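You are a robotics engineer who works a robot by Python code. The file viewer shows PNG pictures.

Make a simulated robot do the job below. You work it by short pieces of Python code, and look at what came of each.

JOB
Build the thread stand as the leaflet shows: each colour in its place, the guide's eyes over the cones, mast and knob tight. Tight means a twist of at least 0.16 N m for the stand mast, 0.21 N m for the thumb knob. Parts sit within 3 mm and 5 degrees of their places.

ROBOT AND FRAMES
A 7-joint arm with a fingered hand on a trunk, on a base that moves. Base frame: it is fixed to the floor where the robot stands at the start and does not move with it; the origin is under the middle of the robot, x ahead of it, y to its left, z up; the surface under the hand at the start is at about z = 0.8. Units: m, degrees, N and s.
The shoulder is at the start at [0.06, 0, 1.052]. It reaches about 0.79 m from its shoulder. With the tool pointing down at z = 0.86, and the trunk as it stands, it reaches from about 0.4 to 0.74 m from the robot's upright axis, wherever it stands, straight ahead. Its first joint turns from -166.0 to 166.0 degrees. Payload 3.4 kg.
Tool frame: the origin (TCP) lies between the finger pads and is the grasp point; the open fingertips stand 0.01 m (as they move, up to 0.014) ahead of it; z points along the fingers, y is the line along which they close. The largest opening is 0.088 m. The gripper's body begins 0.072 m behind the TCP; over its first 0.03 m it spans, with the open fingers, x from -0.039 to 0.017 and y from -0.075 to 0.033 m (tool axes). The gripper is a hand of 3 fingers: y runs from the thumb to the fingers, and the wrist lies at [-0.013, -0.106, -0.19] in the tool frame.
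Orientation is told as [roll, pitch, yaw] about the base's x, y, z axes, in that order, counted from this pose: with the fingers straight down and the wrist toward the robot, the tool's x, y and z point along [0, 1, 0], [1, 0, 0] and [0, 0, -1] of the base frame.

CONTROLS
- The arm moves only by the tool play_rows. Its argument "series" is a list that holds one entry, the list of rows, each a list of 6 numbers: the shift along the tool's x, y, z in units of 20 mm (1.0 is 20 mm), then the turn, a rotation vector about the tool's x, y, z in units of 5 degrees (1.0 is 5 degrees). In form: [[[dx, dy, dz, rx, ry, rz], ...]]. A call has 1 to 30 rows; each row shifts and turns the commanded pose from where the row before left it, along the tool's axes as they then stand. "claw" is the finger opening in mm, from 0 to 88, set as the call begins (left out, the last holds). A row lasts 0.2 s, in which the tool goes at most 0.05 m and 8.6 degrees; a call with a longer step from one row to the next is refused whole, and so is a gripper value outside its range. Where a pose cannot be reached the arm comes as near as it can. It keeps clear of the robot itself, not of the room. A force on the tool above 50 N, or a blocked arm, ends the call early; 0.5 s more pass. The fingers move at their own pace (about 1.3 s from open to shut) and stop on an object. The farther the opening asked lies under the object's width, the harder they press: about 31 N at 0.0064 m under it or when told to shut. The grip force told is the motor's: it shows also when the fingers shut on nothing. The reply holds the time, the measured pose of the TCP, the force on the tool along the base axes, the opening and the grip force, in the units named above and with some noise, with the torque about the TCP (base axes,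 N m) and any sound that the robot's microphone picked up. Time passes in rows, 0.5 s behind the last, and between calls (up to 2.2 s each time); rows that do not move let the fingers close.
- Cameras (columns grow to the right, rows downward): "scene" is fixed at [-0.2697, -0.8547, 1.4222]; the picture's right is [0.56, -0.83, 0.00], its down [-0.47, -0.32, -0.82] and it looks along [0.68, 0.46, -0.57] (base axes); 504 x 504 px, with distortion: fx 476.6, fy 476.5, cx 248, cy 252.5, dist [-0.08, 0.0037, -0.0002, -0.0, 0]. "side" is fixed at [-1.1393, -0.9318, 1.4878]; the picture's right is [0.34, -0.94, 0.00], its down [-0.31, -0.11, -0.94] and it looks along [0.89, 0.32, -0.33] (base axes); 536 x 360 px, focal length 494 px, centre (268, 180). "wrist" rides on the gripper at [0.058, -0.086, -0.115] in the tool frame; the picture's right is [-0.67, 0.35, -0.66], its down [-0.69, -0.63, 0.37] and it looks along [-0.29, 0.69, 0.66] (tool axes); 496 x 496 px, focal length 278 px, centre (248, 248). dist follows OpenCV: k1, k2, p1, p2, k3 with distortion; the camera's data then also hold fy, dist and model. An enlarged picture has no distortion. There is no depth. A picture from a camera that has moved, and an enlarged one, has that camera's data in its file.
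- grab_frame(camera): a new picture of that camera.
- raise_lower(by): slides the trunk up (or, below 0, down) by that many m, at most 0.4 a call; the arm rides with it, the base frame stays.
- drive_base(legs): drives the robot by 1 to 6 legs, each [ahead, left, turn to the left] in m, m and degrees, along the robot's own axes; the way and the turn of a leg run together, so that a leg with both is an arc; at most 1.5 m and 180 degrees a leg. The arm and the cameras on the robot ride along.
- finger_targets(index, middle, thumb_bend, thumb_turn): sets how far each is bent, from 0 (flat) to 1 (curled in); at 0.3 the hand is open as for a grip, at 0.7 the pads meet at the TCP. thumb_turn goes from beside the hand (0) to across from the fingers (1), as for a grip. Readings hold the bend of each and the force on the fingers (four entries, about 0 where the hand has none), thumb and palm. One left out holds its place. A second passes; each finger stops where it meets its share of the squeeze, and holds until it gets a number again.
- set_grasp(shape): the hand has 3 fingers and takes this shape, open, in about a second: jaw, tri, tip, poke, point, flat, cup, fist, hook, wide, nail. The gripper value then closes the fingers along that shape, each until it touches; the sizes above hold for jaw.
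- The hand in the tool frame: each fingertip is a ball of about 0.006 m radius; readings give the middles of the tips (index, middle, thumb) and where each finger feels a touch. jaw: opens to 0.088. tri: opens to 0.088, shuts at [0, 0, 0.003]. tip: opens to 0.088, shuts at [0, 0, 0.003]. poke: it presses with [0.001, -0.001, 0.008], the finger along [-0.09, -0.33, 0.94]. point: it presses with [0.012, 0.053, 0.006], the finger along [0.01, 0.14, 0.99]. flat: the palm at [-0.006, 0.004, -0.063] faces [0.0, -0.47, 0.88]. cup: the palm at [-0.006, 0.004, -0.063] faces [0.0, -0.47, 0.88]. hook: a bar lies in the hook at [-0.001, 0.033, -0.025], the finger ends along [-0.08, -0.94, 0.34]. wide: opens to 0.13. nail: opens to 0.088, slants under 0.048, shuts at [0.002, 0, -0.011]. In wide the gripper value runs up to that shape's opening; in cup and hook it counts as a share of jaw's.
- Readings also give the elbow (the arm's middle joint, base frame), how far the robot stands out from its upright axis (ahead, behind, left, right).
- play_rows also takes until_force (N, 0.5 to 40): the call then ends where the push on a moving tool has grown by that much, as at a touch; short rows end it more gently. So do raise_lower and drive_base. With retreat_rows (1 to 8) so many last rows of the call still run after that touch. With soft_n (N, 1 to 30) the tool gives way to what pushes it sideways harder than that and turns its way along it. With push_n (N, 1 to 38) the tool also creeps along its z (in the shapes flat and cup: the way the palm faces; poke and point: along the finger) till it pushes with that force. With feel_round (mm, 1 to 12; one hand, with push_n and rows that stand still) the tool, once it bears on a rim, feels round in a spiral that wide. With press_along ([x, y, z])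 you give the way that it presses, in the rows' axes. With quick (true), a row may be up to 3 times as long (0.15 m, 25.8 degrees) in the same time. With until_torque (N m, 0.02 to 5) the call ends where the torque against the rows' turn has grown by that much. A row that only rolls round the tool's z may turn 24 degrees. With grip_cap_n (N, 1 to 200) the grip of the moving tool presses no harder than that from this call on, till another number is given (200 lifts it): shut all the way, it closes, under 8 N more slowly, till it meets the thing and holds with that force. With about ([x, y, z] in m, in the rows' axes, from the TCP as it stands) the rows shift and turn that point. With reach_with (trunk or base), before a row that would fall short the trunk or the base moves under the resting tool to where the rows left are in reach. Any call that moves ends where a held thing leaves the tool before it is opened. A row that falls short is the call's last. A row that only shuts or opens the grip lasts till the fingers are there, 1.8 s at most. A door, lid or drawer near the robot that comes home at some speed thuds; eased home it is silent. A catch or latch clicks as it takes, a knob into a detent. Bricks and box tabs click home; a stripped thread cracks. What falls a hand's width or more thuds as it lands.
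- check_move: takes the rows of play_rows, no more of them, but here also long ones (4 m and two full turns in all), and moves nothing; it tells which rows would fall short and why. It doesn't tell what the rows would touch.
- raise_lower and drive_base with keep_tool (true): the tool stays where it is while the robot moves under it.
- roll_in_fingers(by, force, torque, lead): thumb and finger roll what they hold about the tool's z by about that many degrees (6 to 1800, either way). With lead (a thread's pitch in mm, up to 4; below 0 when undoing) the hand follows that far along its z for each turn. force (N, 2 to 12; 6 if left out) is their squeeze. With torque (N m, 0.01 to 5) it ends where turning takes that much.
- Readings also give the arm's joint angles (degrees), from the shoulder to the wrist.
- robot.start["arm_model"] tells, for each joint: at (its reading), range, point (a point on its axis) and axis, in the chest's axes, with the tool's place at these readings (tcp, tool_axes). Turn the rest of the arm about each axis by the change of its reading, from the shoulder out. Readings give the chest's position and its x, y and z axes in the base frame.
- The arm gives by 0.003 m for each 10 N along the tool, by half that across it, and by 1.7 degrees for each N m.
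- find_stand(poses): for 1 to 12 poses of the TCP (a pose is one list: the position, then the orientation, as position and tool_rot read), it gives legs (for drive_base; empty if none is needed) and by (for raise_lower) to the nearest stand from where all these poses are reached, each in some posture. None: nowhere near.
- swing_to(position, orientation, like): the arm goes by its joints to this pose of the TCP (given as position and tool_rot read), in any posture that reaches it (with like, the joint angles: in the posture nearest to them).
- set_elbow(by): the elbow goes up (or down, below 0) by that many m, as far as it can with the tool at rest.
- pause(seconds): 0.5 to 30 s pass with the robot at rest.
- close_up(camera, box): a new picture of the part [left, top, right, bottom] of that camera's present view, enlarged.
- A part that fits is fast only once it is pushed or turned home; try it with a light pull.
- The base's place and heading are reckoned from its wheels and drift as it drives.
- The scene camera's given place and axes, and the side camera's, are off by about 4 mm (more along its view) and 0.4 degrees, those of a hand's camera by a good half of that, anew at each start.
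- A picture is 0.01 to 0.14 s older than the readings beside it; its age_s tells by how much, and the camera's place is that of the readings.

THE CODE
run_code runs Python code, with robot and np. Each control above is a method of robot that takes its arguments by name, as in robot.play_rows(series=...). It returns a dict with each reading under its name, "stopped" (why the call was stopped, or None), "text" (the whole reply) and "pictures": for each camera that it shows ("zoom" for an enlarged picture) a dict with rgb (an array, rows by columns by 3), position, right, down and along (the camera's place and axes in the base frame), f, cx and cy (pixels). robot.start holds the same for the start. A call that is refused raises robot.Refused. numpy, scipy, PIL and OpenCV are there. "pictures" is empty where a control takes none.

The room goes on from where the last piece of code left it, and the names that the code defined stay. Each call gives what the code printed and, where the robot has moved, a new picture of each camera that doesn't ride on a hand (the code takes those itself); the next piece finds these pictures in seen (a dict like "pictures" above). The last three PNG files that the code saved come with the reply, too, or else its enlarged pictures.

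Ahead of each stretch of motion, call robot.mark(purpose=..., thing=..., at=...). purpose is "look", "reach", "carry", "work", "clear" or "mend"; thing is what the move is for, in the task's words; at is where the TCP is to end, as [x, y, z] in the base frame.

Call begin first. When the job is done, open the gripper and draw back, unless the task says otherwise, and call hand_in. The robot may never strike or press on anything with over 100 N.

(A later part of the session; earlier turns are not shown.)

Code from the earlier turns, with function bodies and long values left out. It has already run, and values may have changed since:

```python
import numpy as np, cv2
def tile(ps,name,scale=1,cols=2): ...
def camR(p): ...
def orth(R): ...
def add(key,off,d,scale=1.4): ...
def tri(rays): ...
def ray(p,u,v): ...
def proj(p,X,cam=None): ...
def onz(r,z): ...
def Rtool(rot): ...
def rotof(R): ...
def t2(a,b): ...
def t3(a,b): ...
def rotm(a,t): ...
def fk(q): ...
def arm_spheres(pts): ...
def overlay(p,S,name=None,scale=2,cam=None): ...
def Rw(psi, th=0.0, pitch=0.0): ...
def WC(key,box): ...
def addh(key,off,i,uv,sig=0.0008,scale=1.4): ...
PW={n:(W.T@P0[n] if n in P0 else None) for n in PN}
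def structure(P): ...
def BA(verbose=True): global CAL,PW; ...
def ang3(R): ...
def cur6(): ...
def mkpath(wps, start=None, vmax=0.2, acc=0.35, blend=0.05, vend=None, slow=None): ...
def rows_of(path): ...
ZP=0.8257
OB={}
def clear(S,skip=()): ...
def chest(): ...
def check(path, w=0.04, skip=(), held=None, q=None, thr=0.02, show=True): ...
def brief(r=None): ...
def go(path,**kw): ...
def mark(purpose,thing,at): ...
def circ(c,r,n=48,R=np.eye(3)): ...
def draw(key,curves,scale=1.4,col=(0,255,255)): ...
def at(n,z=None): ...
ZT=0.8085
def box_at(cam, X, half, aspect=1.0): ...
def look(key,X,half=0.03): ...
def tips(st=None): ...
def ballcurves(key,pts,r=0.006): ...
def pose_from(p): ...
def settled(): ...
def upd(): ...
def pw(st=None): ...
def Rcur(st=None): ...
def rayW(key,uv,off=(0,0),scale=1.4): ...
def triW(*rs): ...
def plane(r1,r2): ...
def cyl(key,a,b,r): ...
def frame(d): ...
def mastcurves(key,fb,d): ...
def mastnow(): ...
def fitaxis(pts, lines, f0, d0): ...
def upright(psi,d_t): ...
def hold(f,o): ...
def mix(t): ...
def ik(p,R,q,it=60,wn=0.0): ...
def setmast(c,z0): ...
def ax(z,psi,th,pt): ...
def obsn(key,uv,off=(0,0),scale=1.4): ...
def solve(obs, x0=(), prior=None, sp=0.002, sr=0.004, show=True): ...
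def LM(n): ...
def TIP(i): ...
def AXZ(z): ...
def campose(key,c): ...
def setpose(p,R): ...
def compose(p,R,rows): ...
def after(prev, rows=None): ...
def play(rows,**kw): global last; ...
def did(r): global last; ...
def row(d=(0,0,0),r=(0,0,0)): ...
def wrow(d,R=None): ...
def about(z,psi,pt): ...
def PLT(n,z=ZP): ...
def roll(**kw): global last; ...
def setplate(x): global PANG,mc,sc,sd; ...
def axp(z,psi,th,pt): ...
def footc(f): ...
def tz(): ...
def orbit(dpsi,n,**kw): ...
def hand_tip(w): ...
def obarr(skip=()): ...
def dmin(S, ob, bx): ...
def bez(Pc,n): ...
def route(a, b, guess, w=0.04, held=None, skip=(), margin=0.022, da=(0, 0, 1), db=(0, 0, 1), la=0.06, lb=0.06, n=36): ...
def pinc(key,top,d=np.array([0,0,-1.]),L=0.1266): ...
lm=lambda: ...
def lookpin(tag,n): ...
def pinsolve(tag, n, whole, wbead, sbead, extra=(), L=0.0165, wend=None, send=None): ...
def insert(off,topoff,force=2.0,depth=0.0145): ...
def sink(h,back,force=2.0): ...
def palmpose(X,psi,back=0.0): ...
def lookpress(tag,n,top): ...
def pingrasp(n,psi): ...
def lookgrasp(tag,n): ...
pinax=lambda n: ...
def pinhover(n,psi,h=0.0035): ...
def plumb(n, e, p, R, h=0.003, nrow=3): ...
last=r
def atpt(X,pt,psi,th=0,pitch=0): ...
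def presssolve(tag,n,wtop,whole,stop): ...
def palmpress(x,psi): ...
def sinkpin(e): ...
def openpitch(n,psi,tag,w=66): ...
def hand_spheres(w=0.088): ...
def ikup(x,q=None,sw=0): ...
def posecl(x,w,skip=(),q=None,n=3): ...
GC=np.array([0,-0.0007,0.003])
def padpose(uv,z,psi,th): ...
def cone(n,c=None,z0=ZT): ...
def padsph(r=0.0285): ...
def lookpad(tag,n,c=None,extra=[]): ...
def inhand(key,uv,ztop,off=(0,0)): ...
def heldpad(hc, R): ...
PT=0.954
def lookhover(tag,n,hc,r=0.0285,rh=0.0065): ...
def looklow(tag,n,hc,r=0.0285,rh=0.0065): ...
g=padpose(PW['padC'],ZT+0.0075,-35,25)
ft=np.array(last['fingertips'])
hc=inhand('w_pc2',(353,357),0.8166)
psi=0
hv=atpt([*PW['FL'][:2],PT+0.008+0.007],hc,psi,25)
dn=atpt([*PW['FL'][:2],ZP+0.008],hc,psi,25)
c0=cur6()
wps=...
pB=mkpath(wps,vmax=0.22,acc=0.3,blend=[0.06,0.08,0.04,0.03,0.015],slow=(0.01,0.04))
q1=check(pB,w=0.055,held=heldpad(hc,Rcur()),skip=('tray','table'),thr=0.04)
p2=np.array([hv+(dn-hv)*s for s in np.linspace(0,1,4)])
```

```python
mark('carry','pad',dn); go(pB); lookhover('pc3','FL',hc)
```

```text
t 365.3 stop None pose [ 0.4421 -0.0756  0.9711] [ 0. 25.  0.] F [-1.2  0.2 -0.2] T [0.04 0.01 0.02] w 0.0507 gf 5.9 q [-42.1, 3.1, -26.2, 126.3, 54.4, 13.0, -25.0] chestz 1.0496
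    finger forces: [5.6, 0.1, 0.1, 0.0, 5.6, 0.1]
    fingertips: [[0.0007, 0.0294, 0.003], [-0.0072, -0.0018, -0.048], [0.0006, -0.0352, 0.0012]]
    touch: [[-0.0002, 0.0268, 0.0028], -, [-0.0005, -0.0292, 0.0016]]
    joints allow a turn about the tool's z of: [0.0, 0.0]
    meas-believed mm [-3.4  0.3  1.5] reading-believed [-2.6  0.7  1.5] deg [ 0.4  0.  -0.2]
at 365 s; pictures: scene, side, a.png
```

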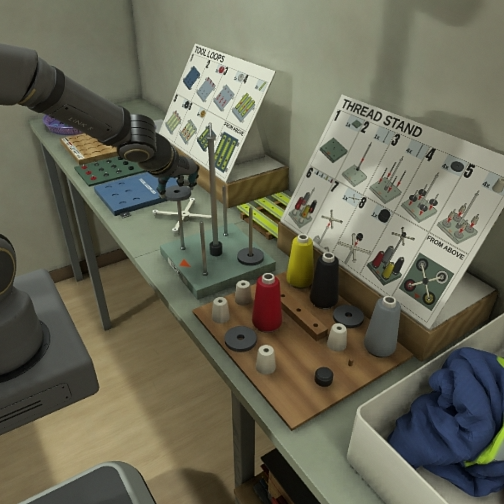

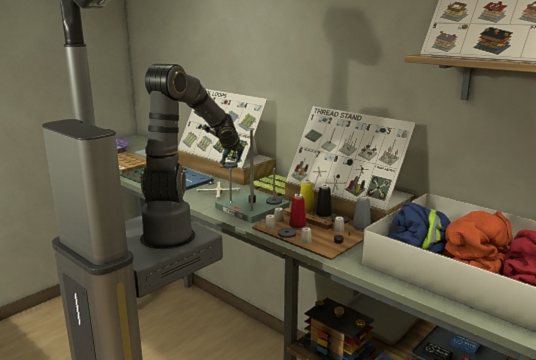

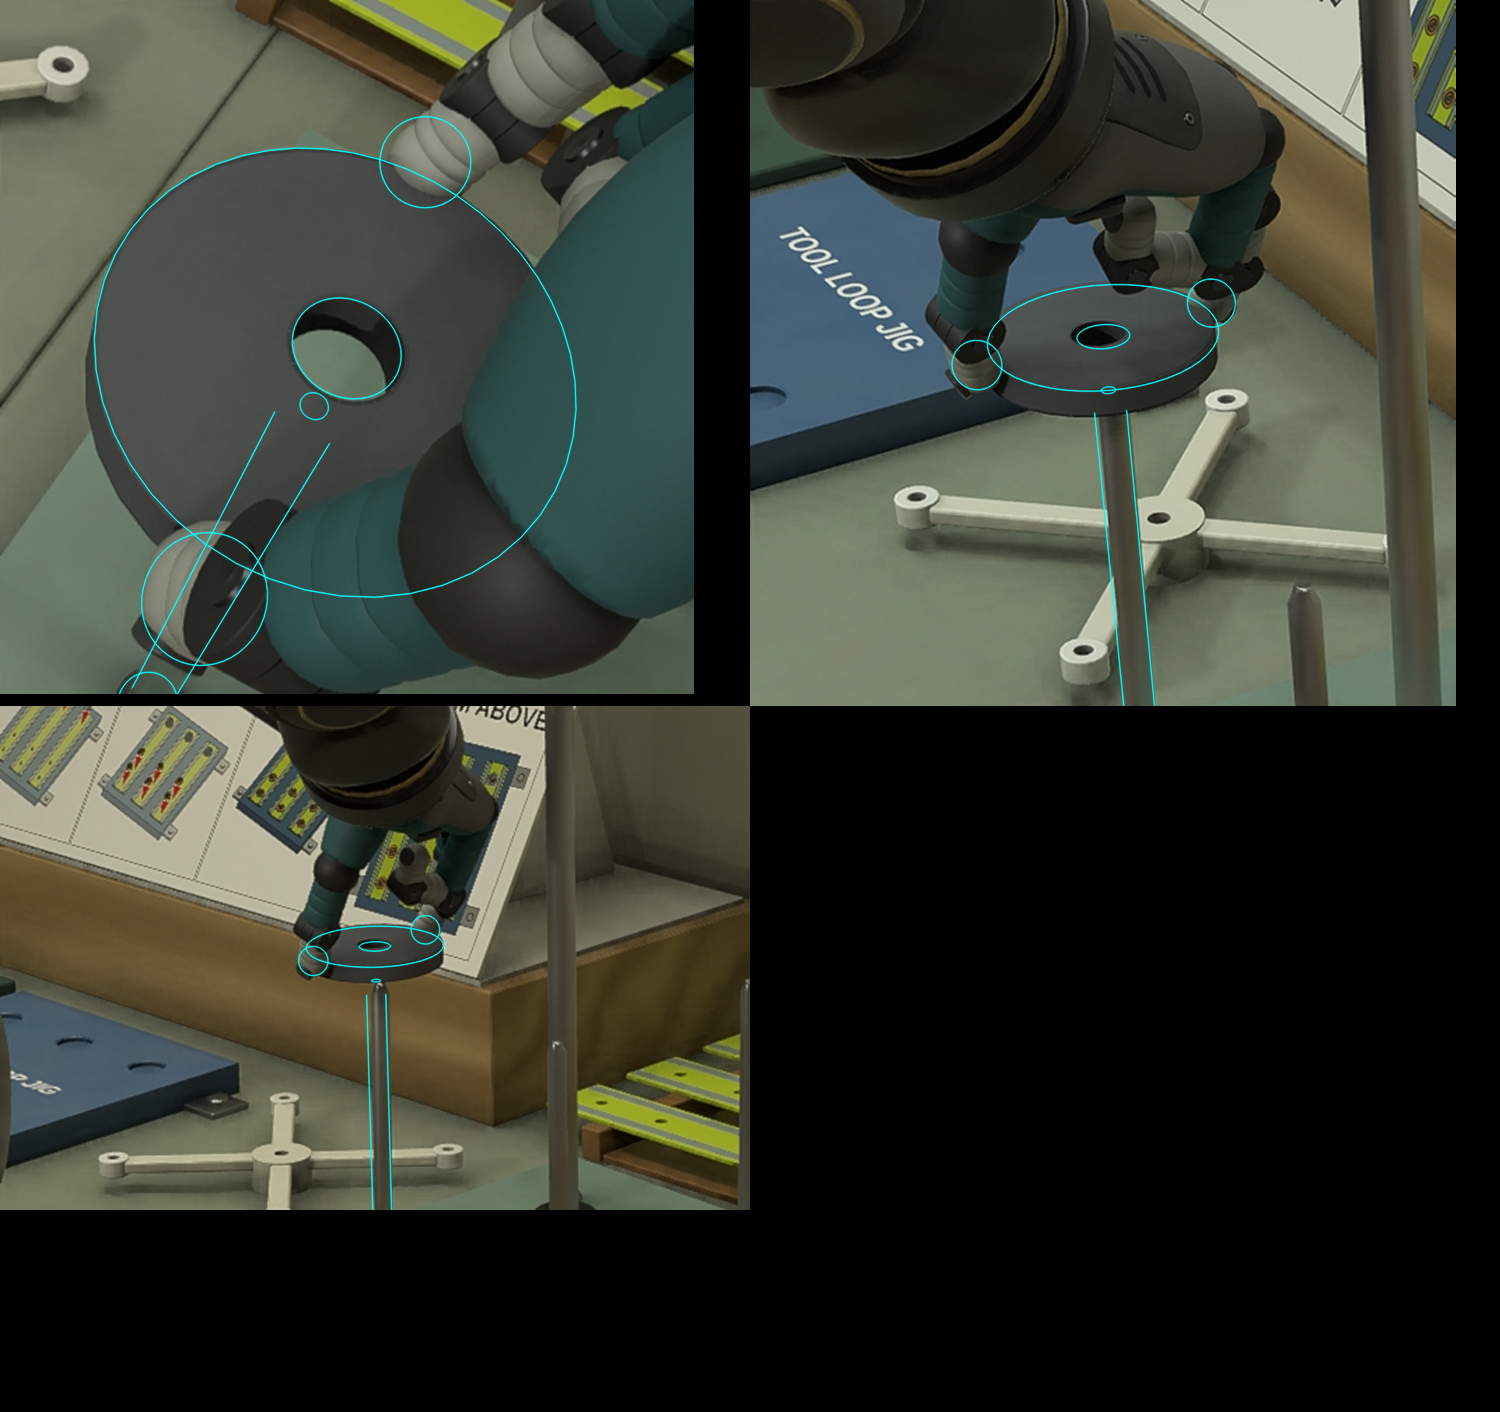

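```python
a=cur6(); a[:2]+=[0.0008,-0.0005]; a[2]-=0.008; lo=dn.copy(); lo[2]+=0.008; lo[:2]+=[0.0005,-0.0005]
go(mkpath([a,lo],vmax=0.07,acc=0.15,blend=0.004)); looklow('pc4','FL',hc)
```

```text
t 368.2 stop None pose [ 0.4426 -0.0761  0.8438] [-0. 25.  0.] F [0.2 0.4 0.3] T [-0.03 -0.02  0.  ] w 0.0507 gf 6.1 q [-42.3, 27.5, -27.3, 128.3, 135.9, 24.8, -100.8] chestz 1.0496
    finger forces: [5.6, 0.0, 0.0, 0.1, 5.6, 0.0]
    fingertips: [[0.0007, 0.0294, 0.003], [-0.0072, -0.0018, -0.048], [0.0006, -0.0352, 0.0012]]
    touch: [[-0.0002, 0.0263, 0.0036], -, [-0.0001, -0.0299, 0.0017]]
    joints allow a turn about the tool's z of: [330.0, -220.0]
    meas-believed mm [-1.   0.6  1.4] reading-believed [-0.8  1.5  0.7] deg [ 0.5  0.1 -0.3]
at 368 s; pictures: scene, side, a.png
```

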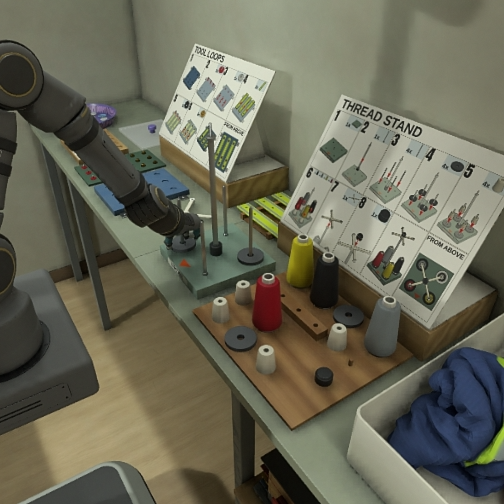

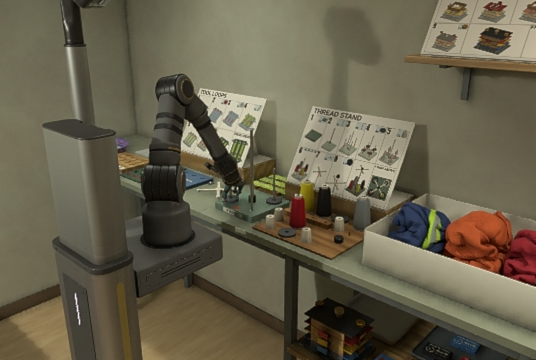

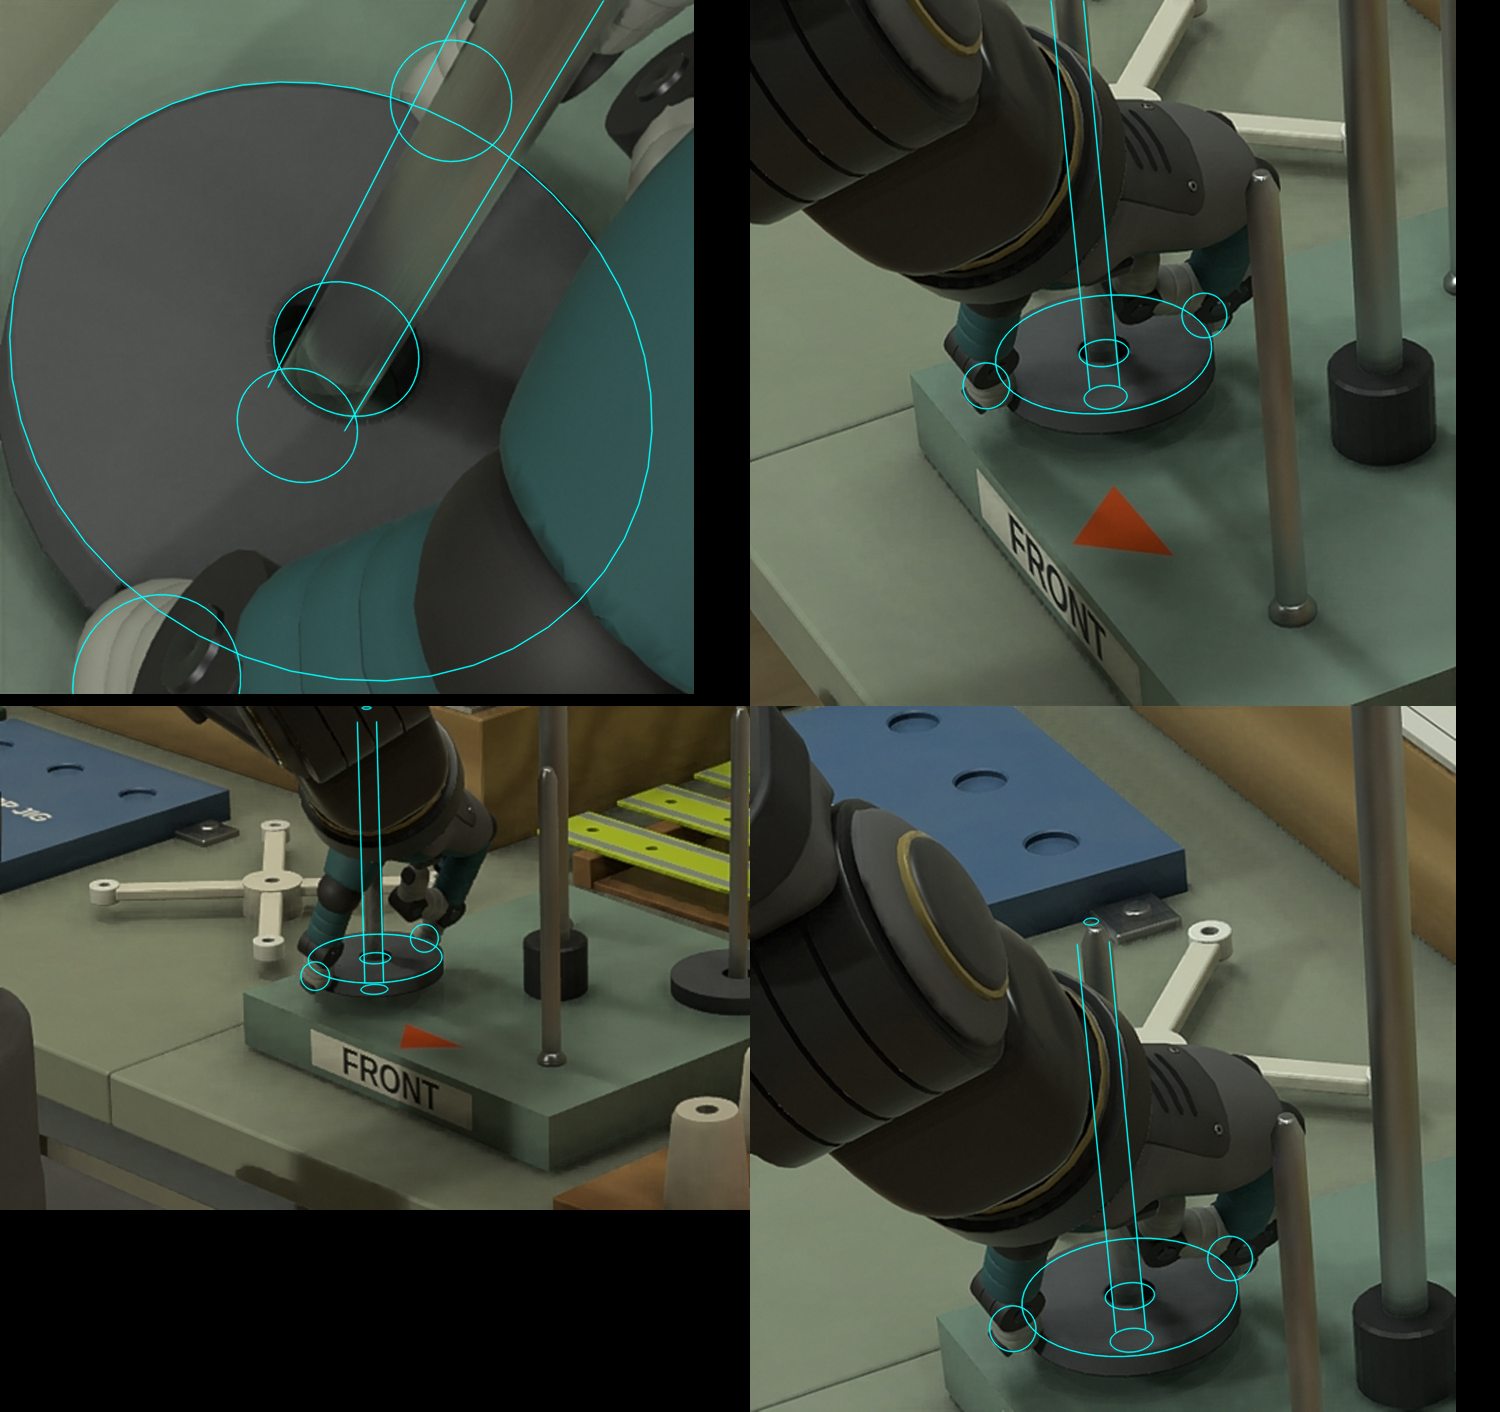

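```python
def setdown(h,n,thing,w):
    z0=pw()[2]; play([wrow([0,0,-(h-0.002)/2])]*2+[wrow([0,0,-0.0013])]*2,until_force=3); print('down',round((z0-pw()[2])*1000,1))
    mark('clear',thing,pw()); play([row()],claw=w)
setdown(0.008,'FL','pad',68)
OB['padFL']=(*PW['FL'][:2],ZP,ZP+0.008,0.0285,0.0285)
lookpad('pc5',None,PW['FL']+[0,0,0.008])
for th in (15,20,25):
  for psi in (-56,-52,-48,-44):
    for off in (0.0,0.003):
        x=atpt([*PW['padD'][:2],ZT+0.0075],GC+off*np.array([np.cos(np.radians(th)),0,np.sin(np.radians(th))]),psi,th,0)
        print(th,psi,off,posecl(x,0.064,('padD','tray','table'),n=4))
```

```text
t 369.6 stop None pose [ 0.4426 -0.0761  0.8352] [-0. 25.  0.] F [ 1.1 -0.5 -0.1] T [-0.04  0.01  0.01] w 0.0505 gf 5.7 q [-42.8, 29.6, -27.6, 128.0, 137.9, 26.3, -101.9] chestz 1.0496
    finger forces: [5.8, 0.0, 0.1, 0.1, 6.7, 0.0]
    fingertips: [[0.0007, 0.0294, 0.003], [-0.0072, -0.0018, -0.048], [0.0006, -0.0352, 0.0012]]
    touch: [[0.0003, 0.0258, 0.003], -, [-0.001, -0.0301, 0.0034]]
    joints allow a turn about the tool's z of: [330.0, -220.0]
    meas-believed mm [0.1 1.  1.6] reading-believed [0.3 2.3 1.4] deg [ 0.4  0.  -0.3]
down 8.6
t 371.0 stop None pose [ 0.4426 -0.0761  0.8352] [-0. 25.  0.] F [ 0.1  0.4 -0.3] T [-0.01 -0.04  0.03] w 0.0683 gf 0.1 q [-42.8, 29.7, -27.6, 127.8, 137.8, 26.3, -101.9] chestz 1.0496
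    mean force: [0.22, 0.02, 0.28]
    finger forces: [0.1, 0.0, 0.0, 0.1, 0.0, 0.1]
    fingertips: [[0.0, 0.0396, 0.0026], [-0.0066, -0.0032, -0.0402], [0.0004, -0.0407, 0.0016]]
    joints allow a turn about the tool's z of: [330.0, -220.0]
    meas-believed mm [0.5 1.2 1.2] reading-believed [0.7 2.3 1. ] deg [ 0.5 -0.  -0.3]
15 -56 0.0 [('blk', 0), ('block', 7), ('gry', 15), ('leaf', 17)]
15 -56 0.003 [('blk', 2), ('block', 10), ('gry', 12), ('red', 17)]
15 -52 0.0 [('blk', 2), ('block', 5), ('leaf', 15), ('gry', 15)]
15 -52 0.003 [('blk', 5), ('block', 7), ('gry', 13), ('leaf', 17)]
15 -48 0.0 [('block', 2), ('blk', 4), ('leaf', 13), ('gry', 16)]
15 -48 0.003 [('block', 5), ('blk', 7), ('gry', 14), ('leaf', 15)]
15 -44 0.0 [('block', 0), ('blk', 7), ('leaf', 11), ('gry', 17)]
15 -44 0.003 [('block', 2), ('blk', 10), ('leaf', 13), ('gry', 15)]
20 -56 0.0 [('blk', 0), ('block', 9), ('gry', 13), ('red', 13)]
20 -56 0.003 [('blk', 2), ('gry', 11), ('block', 11), ('red', 12)]
20 -52 0.0 [('blk', 2), ('block', 6), ('gry', 13), ('red', 16)]
20 -52 0.003 [('blk', 5), ('block', 8), ('gry', 11), ('red', 16)]
20 -48 0.0 [('block', 3), ('blk', 4), ('gry', 14), ('leaf', 15)]
20 -48 0.003 [('block', 6), ('blk', 7), ('gry', 11), ('leaf', 17)]
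20 -44 0.0 [('block', 1), ('blk', 7), ('gry', 13), ('leaf', 14)]
20 -44 0.003 [('block', 3), ('blk', 10), ('gry', 11), ('leaf', 15)]
25 -56 0.0 [('blk', 0), ('red', 8), ('block', 10), ('gry', 11)]
25 -56 0.003 [('blk', 2), ('red', 8), ('gry', 9), ('block', 12)]
25 -52 0.0 [('blk', 2), ('block', 7), ('gry', 11), ('red', 13)]
25 -52 0.003 [('blk', 5), ('gry', 9), ('block', 10), ('red', 13)]
25 -48 0.0 [('blk', 4), ('block', 5), ('gry', 11), ('leaf', 18)]
25 -48 0.003 [('block', 7), ('blk', 7), ('gry', 9), ('red', 19)]
25 -44 0.0 [('block', 2), ('blk', 7), ('gry', 10), ('leaf', 16)]
25 -44 0.003 [('block', 4), ('gry', 8), ('blk', 10), ('leaf', 17)]
at 371 s; pictures: scene, side, a.png
```

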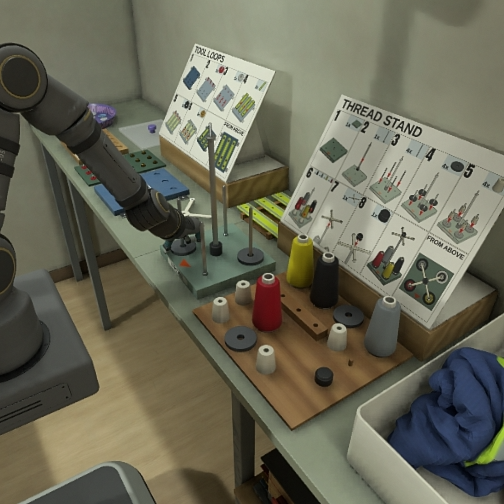

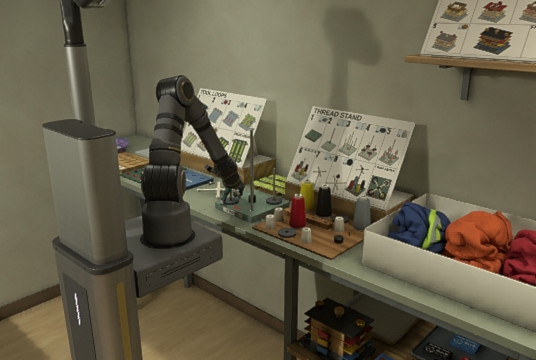

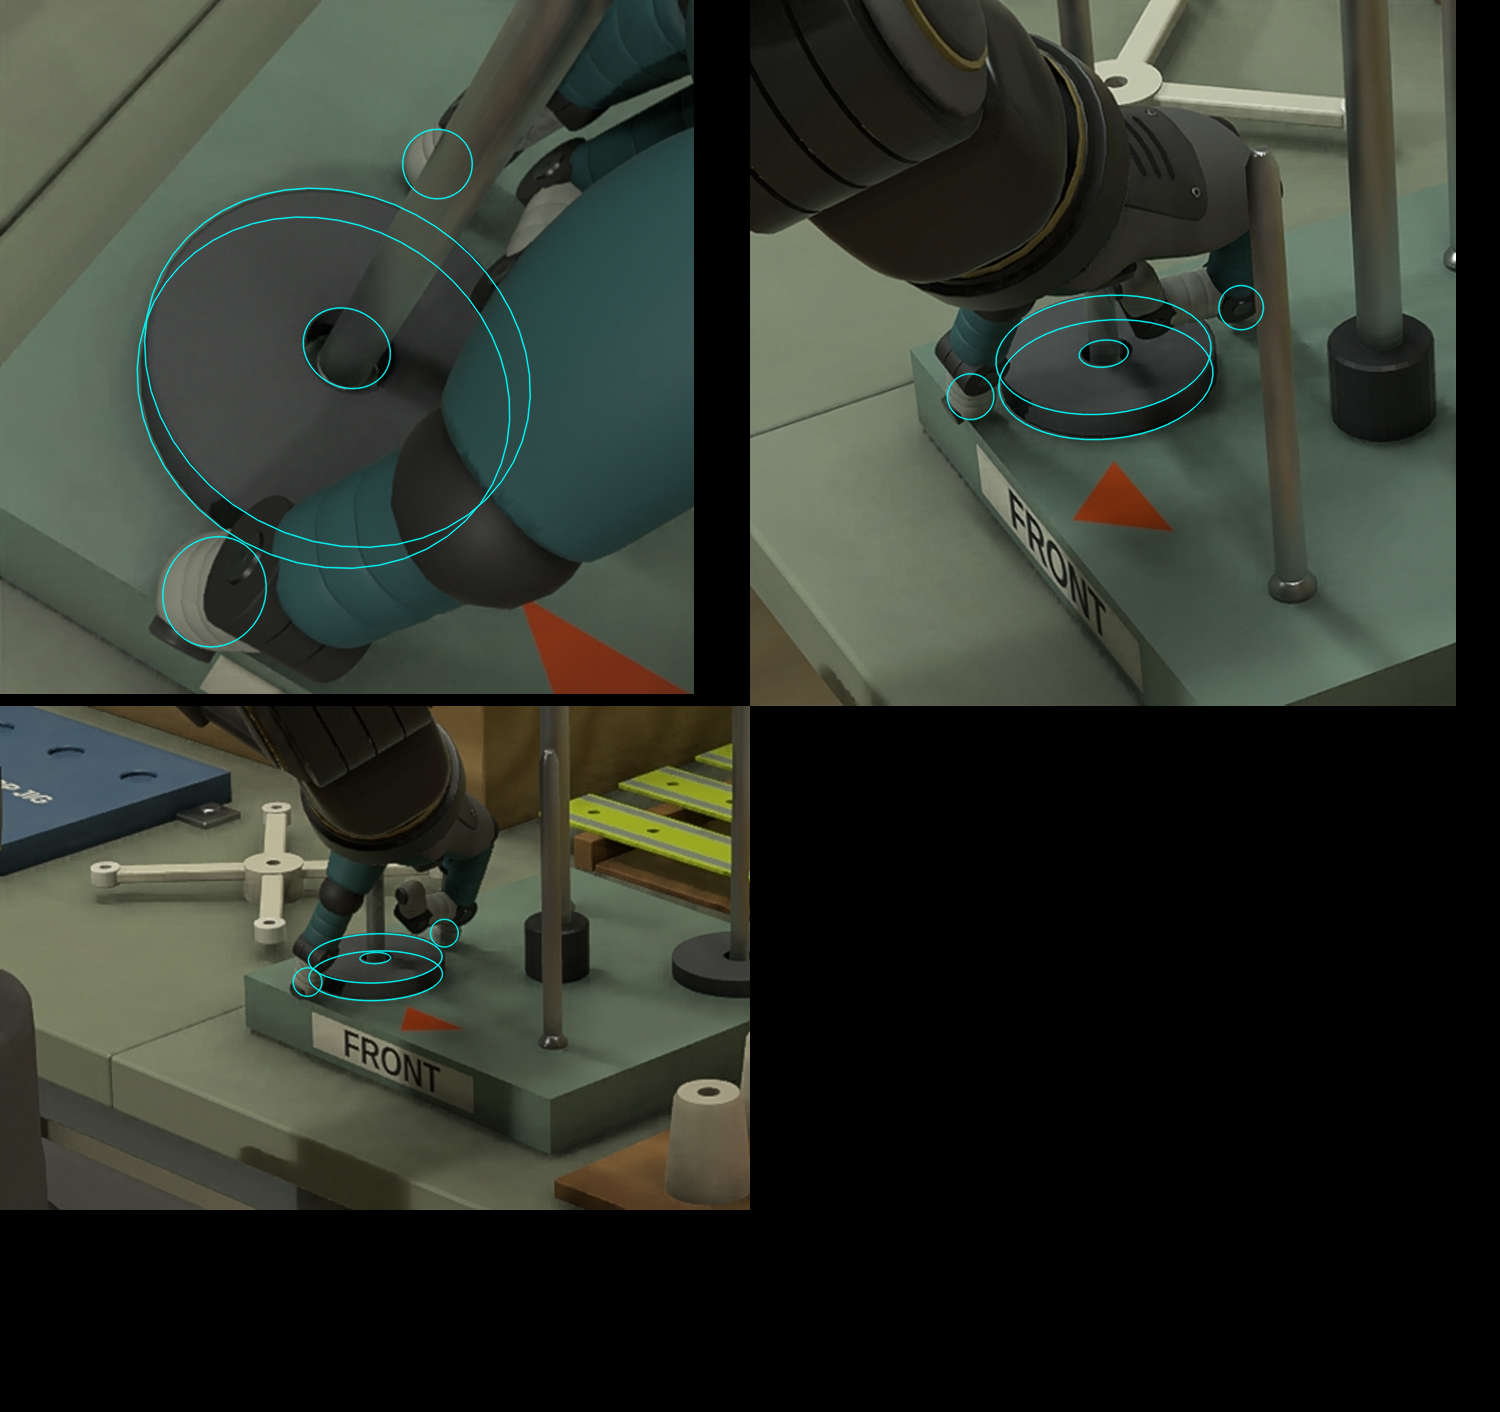

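```python
setpose(pw()+[0,0.0003,0.0006],Rcur()); c0=cur6(); th=23
g=atpt([*PW['padD'][:2],ZT+0.0075],GC+0.0025*np.array([np.cos(np.radians(th)),0,np.sin(np.radians(th))]),-48,th,0); print(g)
wps=[[c0[0]-0.002,c0[1]-0.002,0.98,0,25,0],[0.405,-0.12,0.99,2,25,0],[0.42,-0.23,0.99,-2,25,0],[0.52,-0.38,0.985,-30,24,0],[g[0]-0.012,g[1]-0.002,0.955,-48,th,0],[g[0]-0.001,g[1]-0.0005,0.875,-48,th,0],g]
pB=mkpath(wps,vmax=0.24,blend=[0.02,0.04,0.07,0.08,0.04,0.02],slow=(0.02,0.03)); print(np.round(pB,3))
q1=check(pB,w=0.066,skip=('tray','table','plate'),thr=0.025)
print(len(pB)); print(robot.check_move(series=[rows_of(pB)[:30]])['text'])
```

```text
[  0.6047  -0.4372   0.8188 -48.      23.       0.    ]
[[  0.443  -0.076   0.836  -0.     25.      0.   ]
 [  0.442  -0.076   0.843  -0.     25.      0.   ]
 [  0.442  -0.076   0.864  -0.     25.      0.   ]
 [  0.442  -0.077   0.899  -0.     25.      0.   ]
 [  0.441  -0.077   0.941  -0.     25.      0.   ]
 [  0.44   -0.079   0.969   0.051  25.      0.   ]
 [  0.43   -0.091   0.983   0.619  25.      0.   ]
 [  0.413  -0.116   0.988   1.403  25.      0.   ]
 [  0.41   -0.153   0.99    0.794  25.      0.   ]
 [  0.417  -0.198   0.99   -1.183  24.985   0.   ]
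 [  0.431  -0.24    0.989  -5.042  24.881   0.   ]
 [  0.45   -0.275   0.989 -10.368  24.701   0.   ]
 [  0.471  -0.306   0.987 -16.243  24.491   0.   ]
 [  0.492  -0.338   0.986 -22.134  24.279   0.   ]
 [  0.514  -0.367   0.983 -28.194  24.034   0.   ]
 [  0.538  -0.393   0.977 -34.464  23.74    0.   ]
 [  0.563  -0.415   0.967 -40.761  23.402   0.   ]
 [  0.583  -0.431   0.956 -45.389  23.145   0.   ]
 [  0.594  -0.438   0.933 -47.664  23.019   0.   ]
 [  0.601  -0.438   0.897 -48.     23.      0.   ]
 [  0.604  -0.438   0.863 -48.     23.      0.   ]
 [  0.604  -0.437   0.843 -48.     23.      0.   ]
 [  0.604  -0.437   0.835 -48.     23.      0.   ]
 [  0.605  -0.437   0.829 -48.     23.      0.   ]
 [  0.605  -0.437   0.823 -48.     23.      0.   ]
 [  0.605  -0.437   0.819 -48.     23.      0.   ]]
rows 25 ikerr 0.0 qend [ -7  58 -38  86 100  20 -39] margin 13.0 {'padFL': (2, 0), 'padD': (3, 24), 'block': (6, 24), 'blk': (6, 24), 'leaf': (9, 20), 'gry': (10, 24), 'pFL': (11, 0), 'mfoot': (16, 0), 'mast': (18, 0), 'red': (19, 24), 'pFR': (21, 1), 'adD': (23, 24)}
26
every row is in reach
fingertips at the last pose, as now bent (base frame): [[0.405, -0.674, 0.816], [0.368, -0.641, 0.852], [0.377, -0.598, 0.817]]
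at 371 s; pictures: scene, side
```

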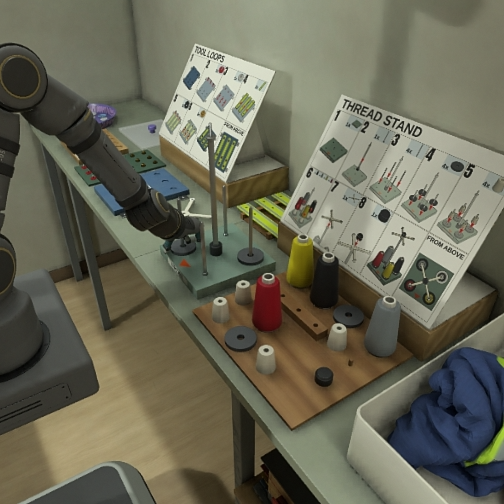

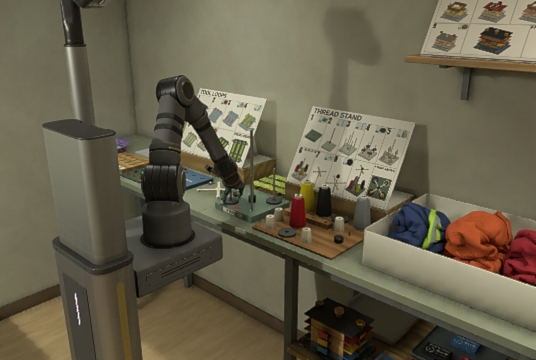

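```python
pre=np.array([g[0]-0.0008,g[1]-0.0005,0.862,-48,th,0])
pB=mkpath(wps[:-2]+[[g[0]-0.003,g[1]-0.001,0.895,-48,th,0],pre],vmax=0.24,blend=[0.02,0.04,0.07,0.08,0.04,0.02]); check(pB,w=0.064,skip=('tray','table','plate'),thr=0.02)
mark('reach','pad',g); go(pB,claw=64); lookpad('pd','padD',extra=cone('blk'))
```

```text
rows 22 ikerr 0.0 qend [-118  -67 -117   87 -103   37   96] margin 13.0 {'padFL': (1, 0), 'block': (8, 21), 'pFL': (11, 0), 'leaf': (11, 21), 'blk': (12, 21), 'gry': (14, 21), 'mfoot': (16, 0), 'mast': (18, 0)}
t 375.8 stop None pose [ 0.6039 -0.4377  0.862 ] [-48.  23.   0.] F [-0.7 -0.1  0.5] T [-0.02  0.   -0.01] w 0.0641 gf 0.0 q [-7.3, 52.2, -38.8, 87.0, 86.7, 20.8, -29.0] chestz 1.0511
    finger forces: [0.0, 0.1, 0.0, 0.0, 0.0, 0.0]
    fingertips: [[-0.0002, 0.0376, 0.0037], [-0.0066, -0.0032, -0.0402], [-0.0001, -0.0391, 0.0019]]
    joints allow a turn about the tool's z of: [0.0, 0.0]
    meas-believed mm [ 0.3  0.  -0.2] reading-believed [ 1.3  1.2 -0.2] deg [0.4 0.3 0. ]
at 376 s; pictures: scene, side, a.png
```

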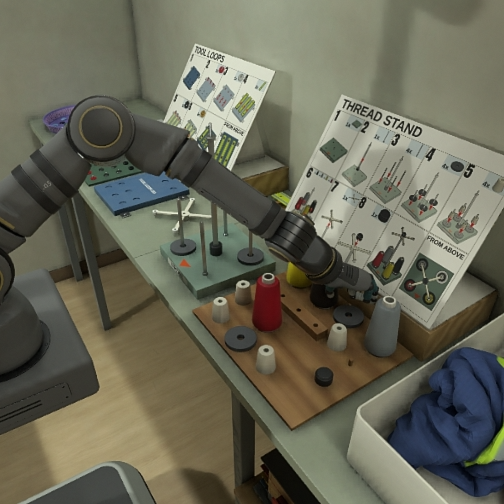

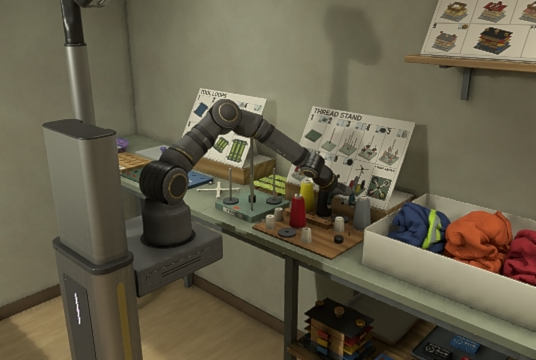

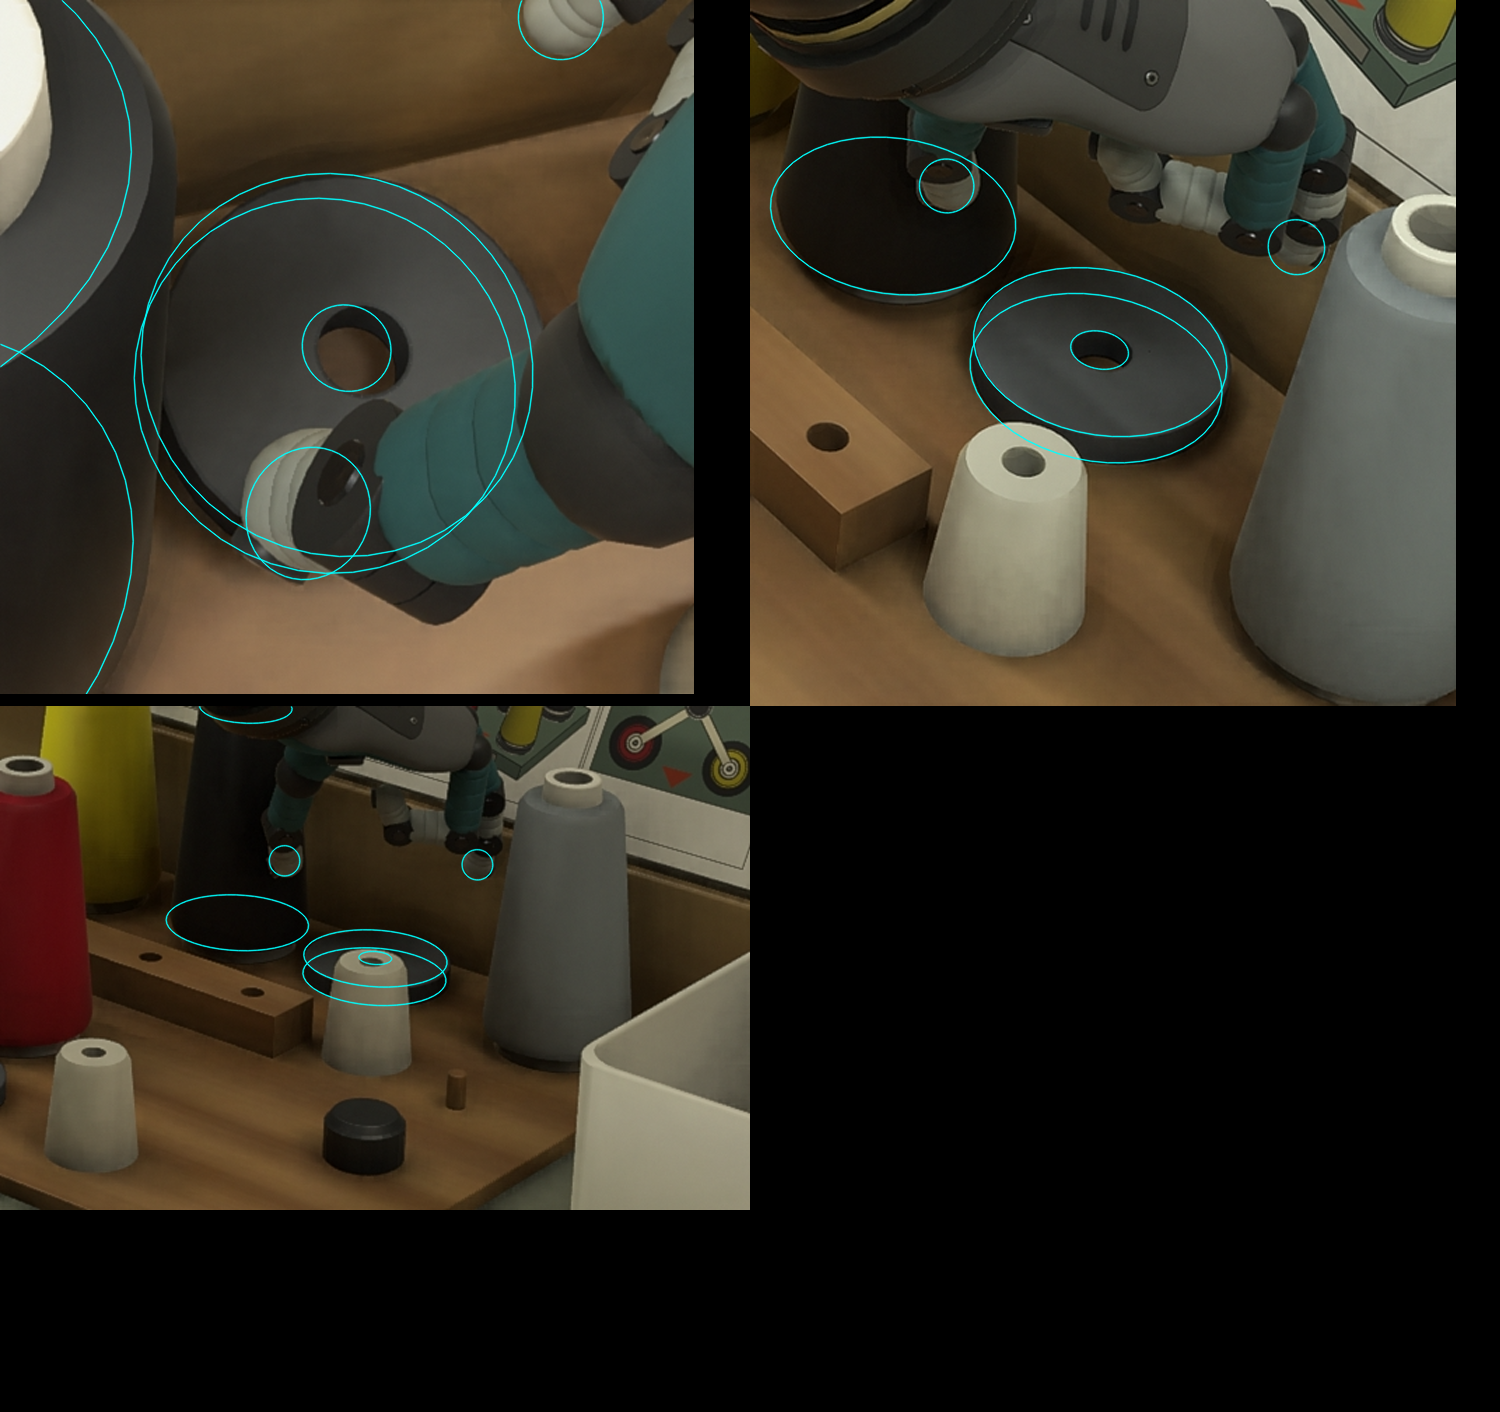

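```python
x,p,R=solve([(obsn('w_pd',(362,352)),LM('padD'),3e-4),(obsn('s_pd',(1301,242),(750,0)),TIP(0),7e-4),(obsn('s_pd',(950,183),(750,0)),TIP(2),7e-4)],sp=0.0015)
setpose(p,Rcur()); a=np.array(g); a[2]=0.845
go(mkpath([a,g],vmax=0.06,acc=0.15,blend=0.008,slow=(0.01,0.025))); lookpad('pd2','padD',extra=cone('blk'))
```

```text
hand err mm [ 1.7  1.3 -0.8] deg [0.05 0.03 0.02] res [-0.1  0.2 -0.8  0.4 -0.4 -0.1]
t 377.6 stop None pose [ 0.6047 -0.4372  0.8188] [-48.  23.  -0.] F [-0.3  0.4 -0.3] T [-0.01 -0.03  0.01] w 0.0641 gf 0.0 q [-3.5, 56.4, -33.4, 86.0, 99.0, 17.8, -42.2] chestz 1.0511
    finger forces: [0.0, 0.0, 0.0, 0.0, 0.0, 0.1]
    fingertips: [[-0.0002, 0.0376, 0.0037], [-0.0066, -0.0032, -0.0402], [-0.0001, -0.0391, 0.0019]]
    joints allow a turn about the tool's z of: [0.0, 0.0]
    meas-believed mm [-1.   0.9 -0. ] reading-believed [-0.9  1.1 -0.7] deg [ 0.4  0.4 -0. ]
at 378 s; pictures: scene, side, a.png
```

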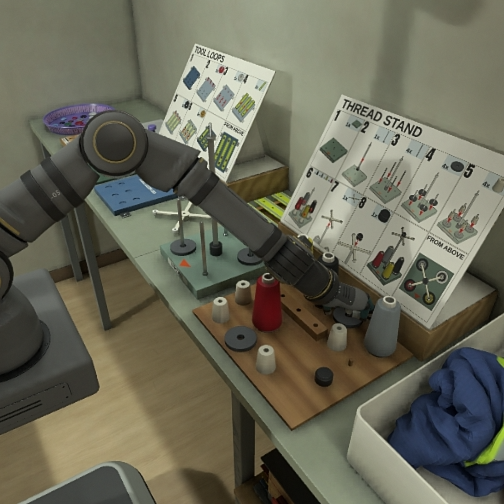

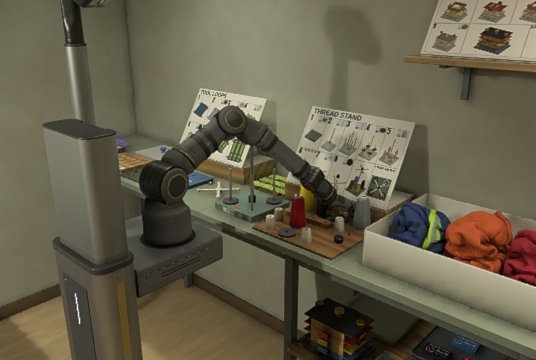

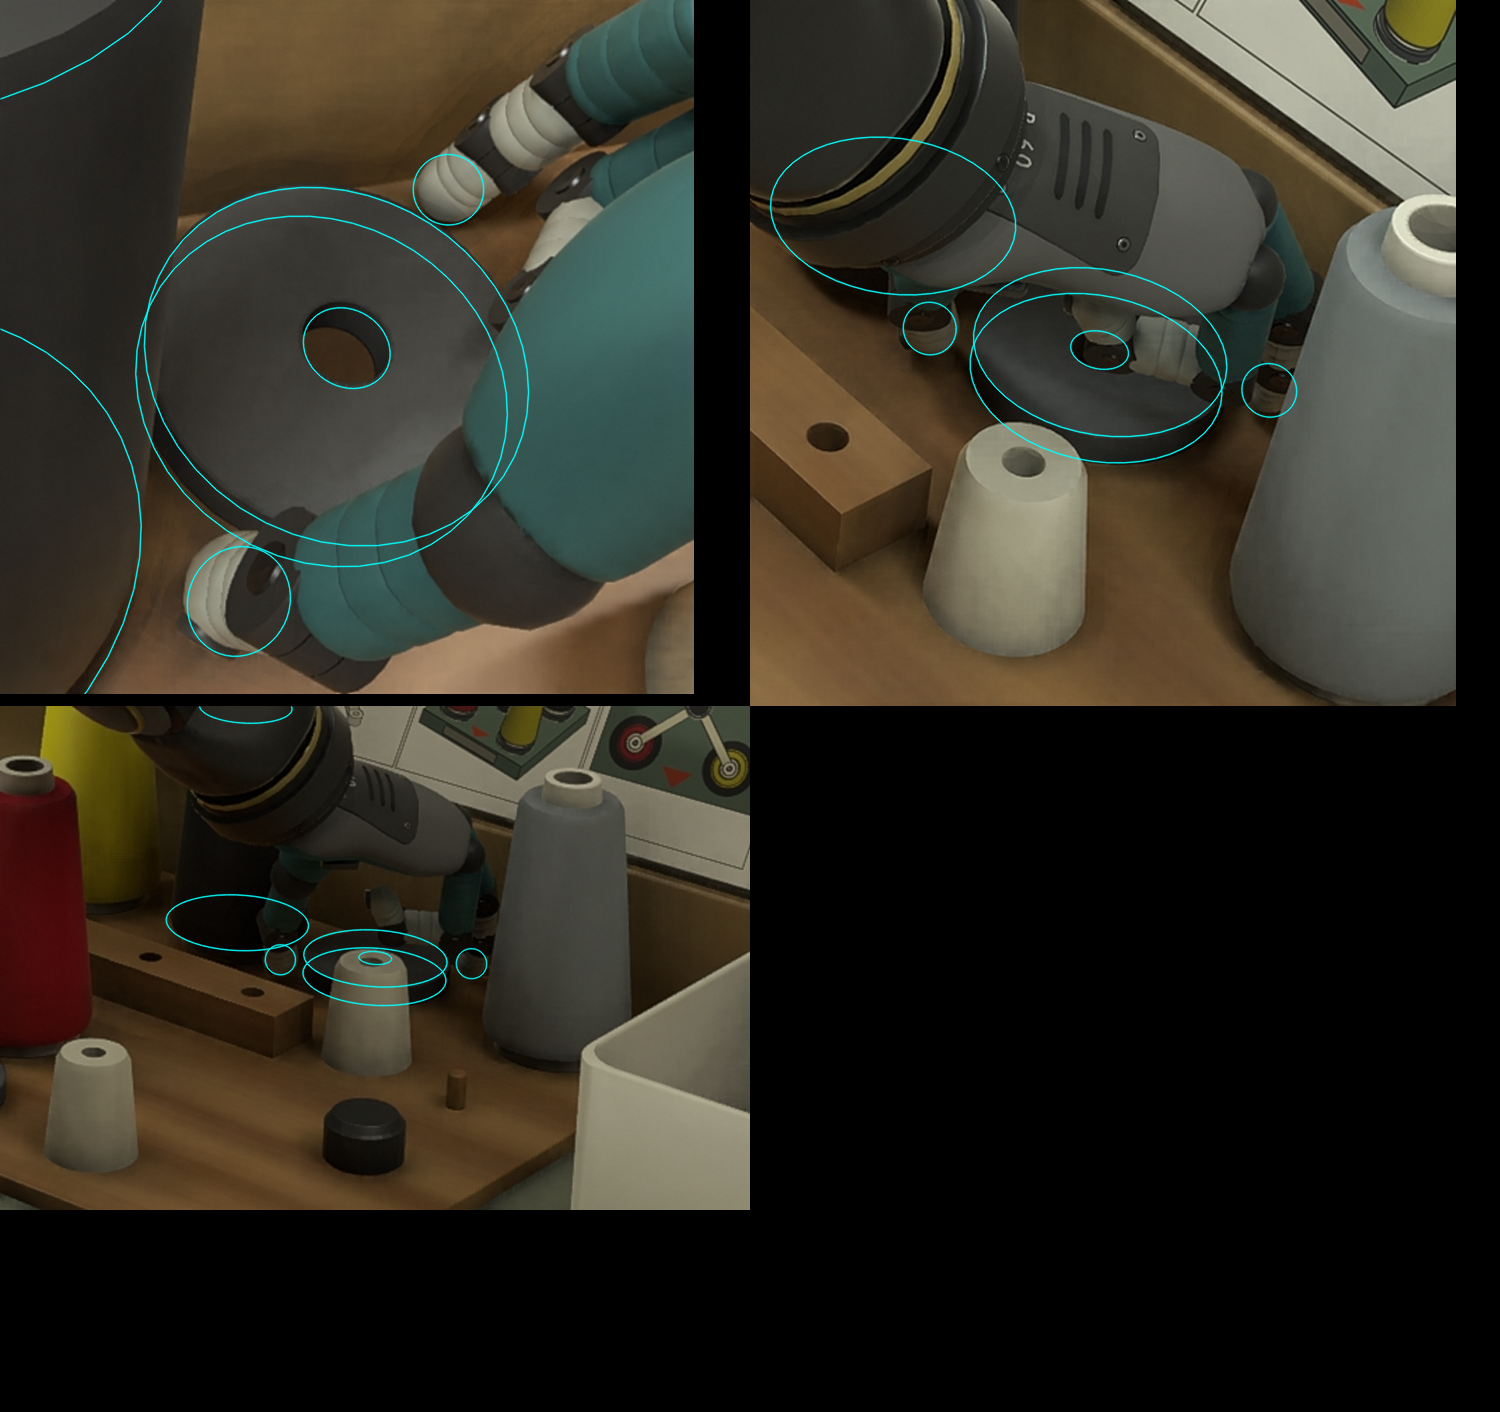

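```python
play([row()]*2,claw=0,grip_cap_n=6); lookpad('pd3','padD'); OB.pop('padD',None)
```

```text
t 379.2 stop None pose [ 0.6047 -0.4372  0.8188] [-48.  23.  -0.] F [0.5 0.  0.2] T [0.02 0.01 0.01] w 0.0521 gf 6.0 q [-3.6, 56.3, -33.4, 86.0, 98.9, 17.8, -42.1] chestz 1.0512
    mean force: [-0.12, -0.04, 0.48]
    finger forces: [5.4, 0.0, 0.1, 0.0, 5.5, 0.1]
    fingertips: [[0.0001, 0.0312, 0.0038], [-0.0079, -0.0033, -0.0458], [0.0003, -0.0325, 0.0024]]
    touch: [[-0.0003, 0.0268, 0.0034], -, [0.0, -0.029, 0.0041]]
    joints allow a turn about the tool's z of: [0.0, 0.0]
    meas-believed mm [-1.   1.1  0.2] reading-believed [-0.9  1.4 -0.4] deg [0.4 0.4 0. ]
at 379 s; pictures: scene, side, a.png
```

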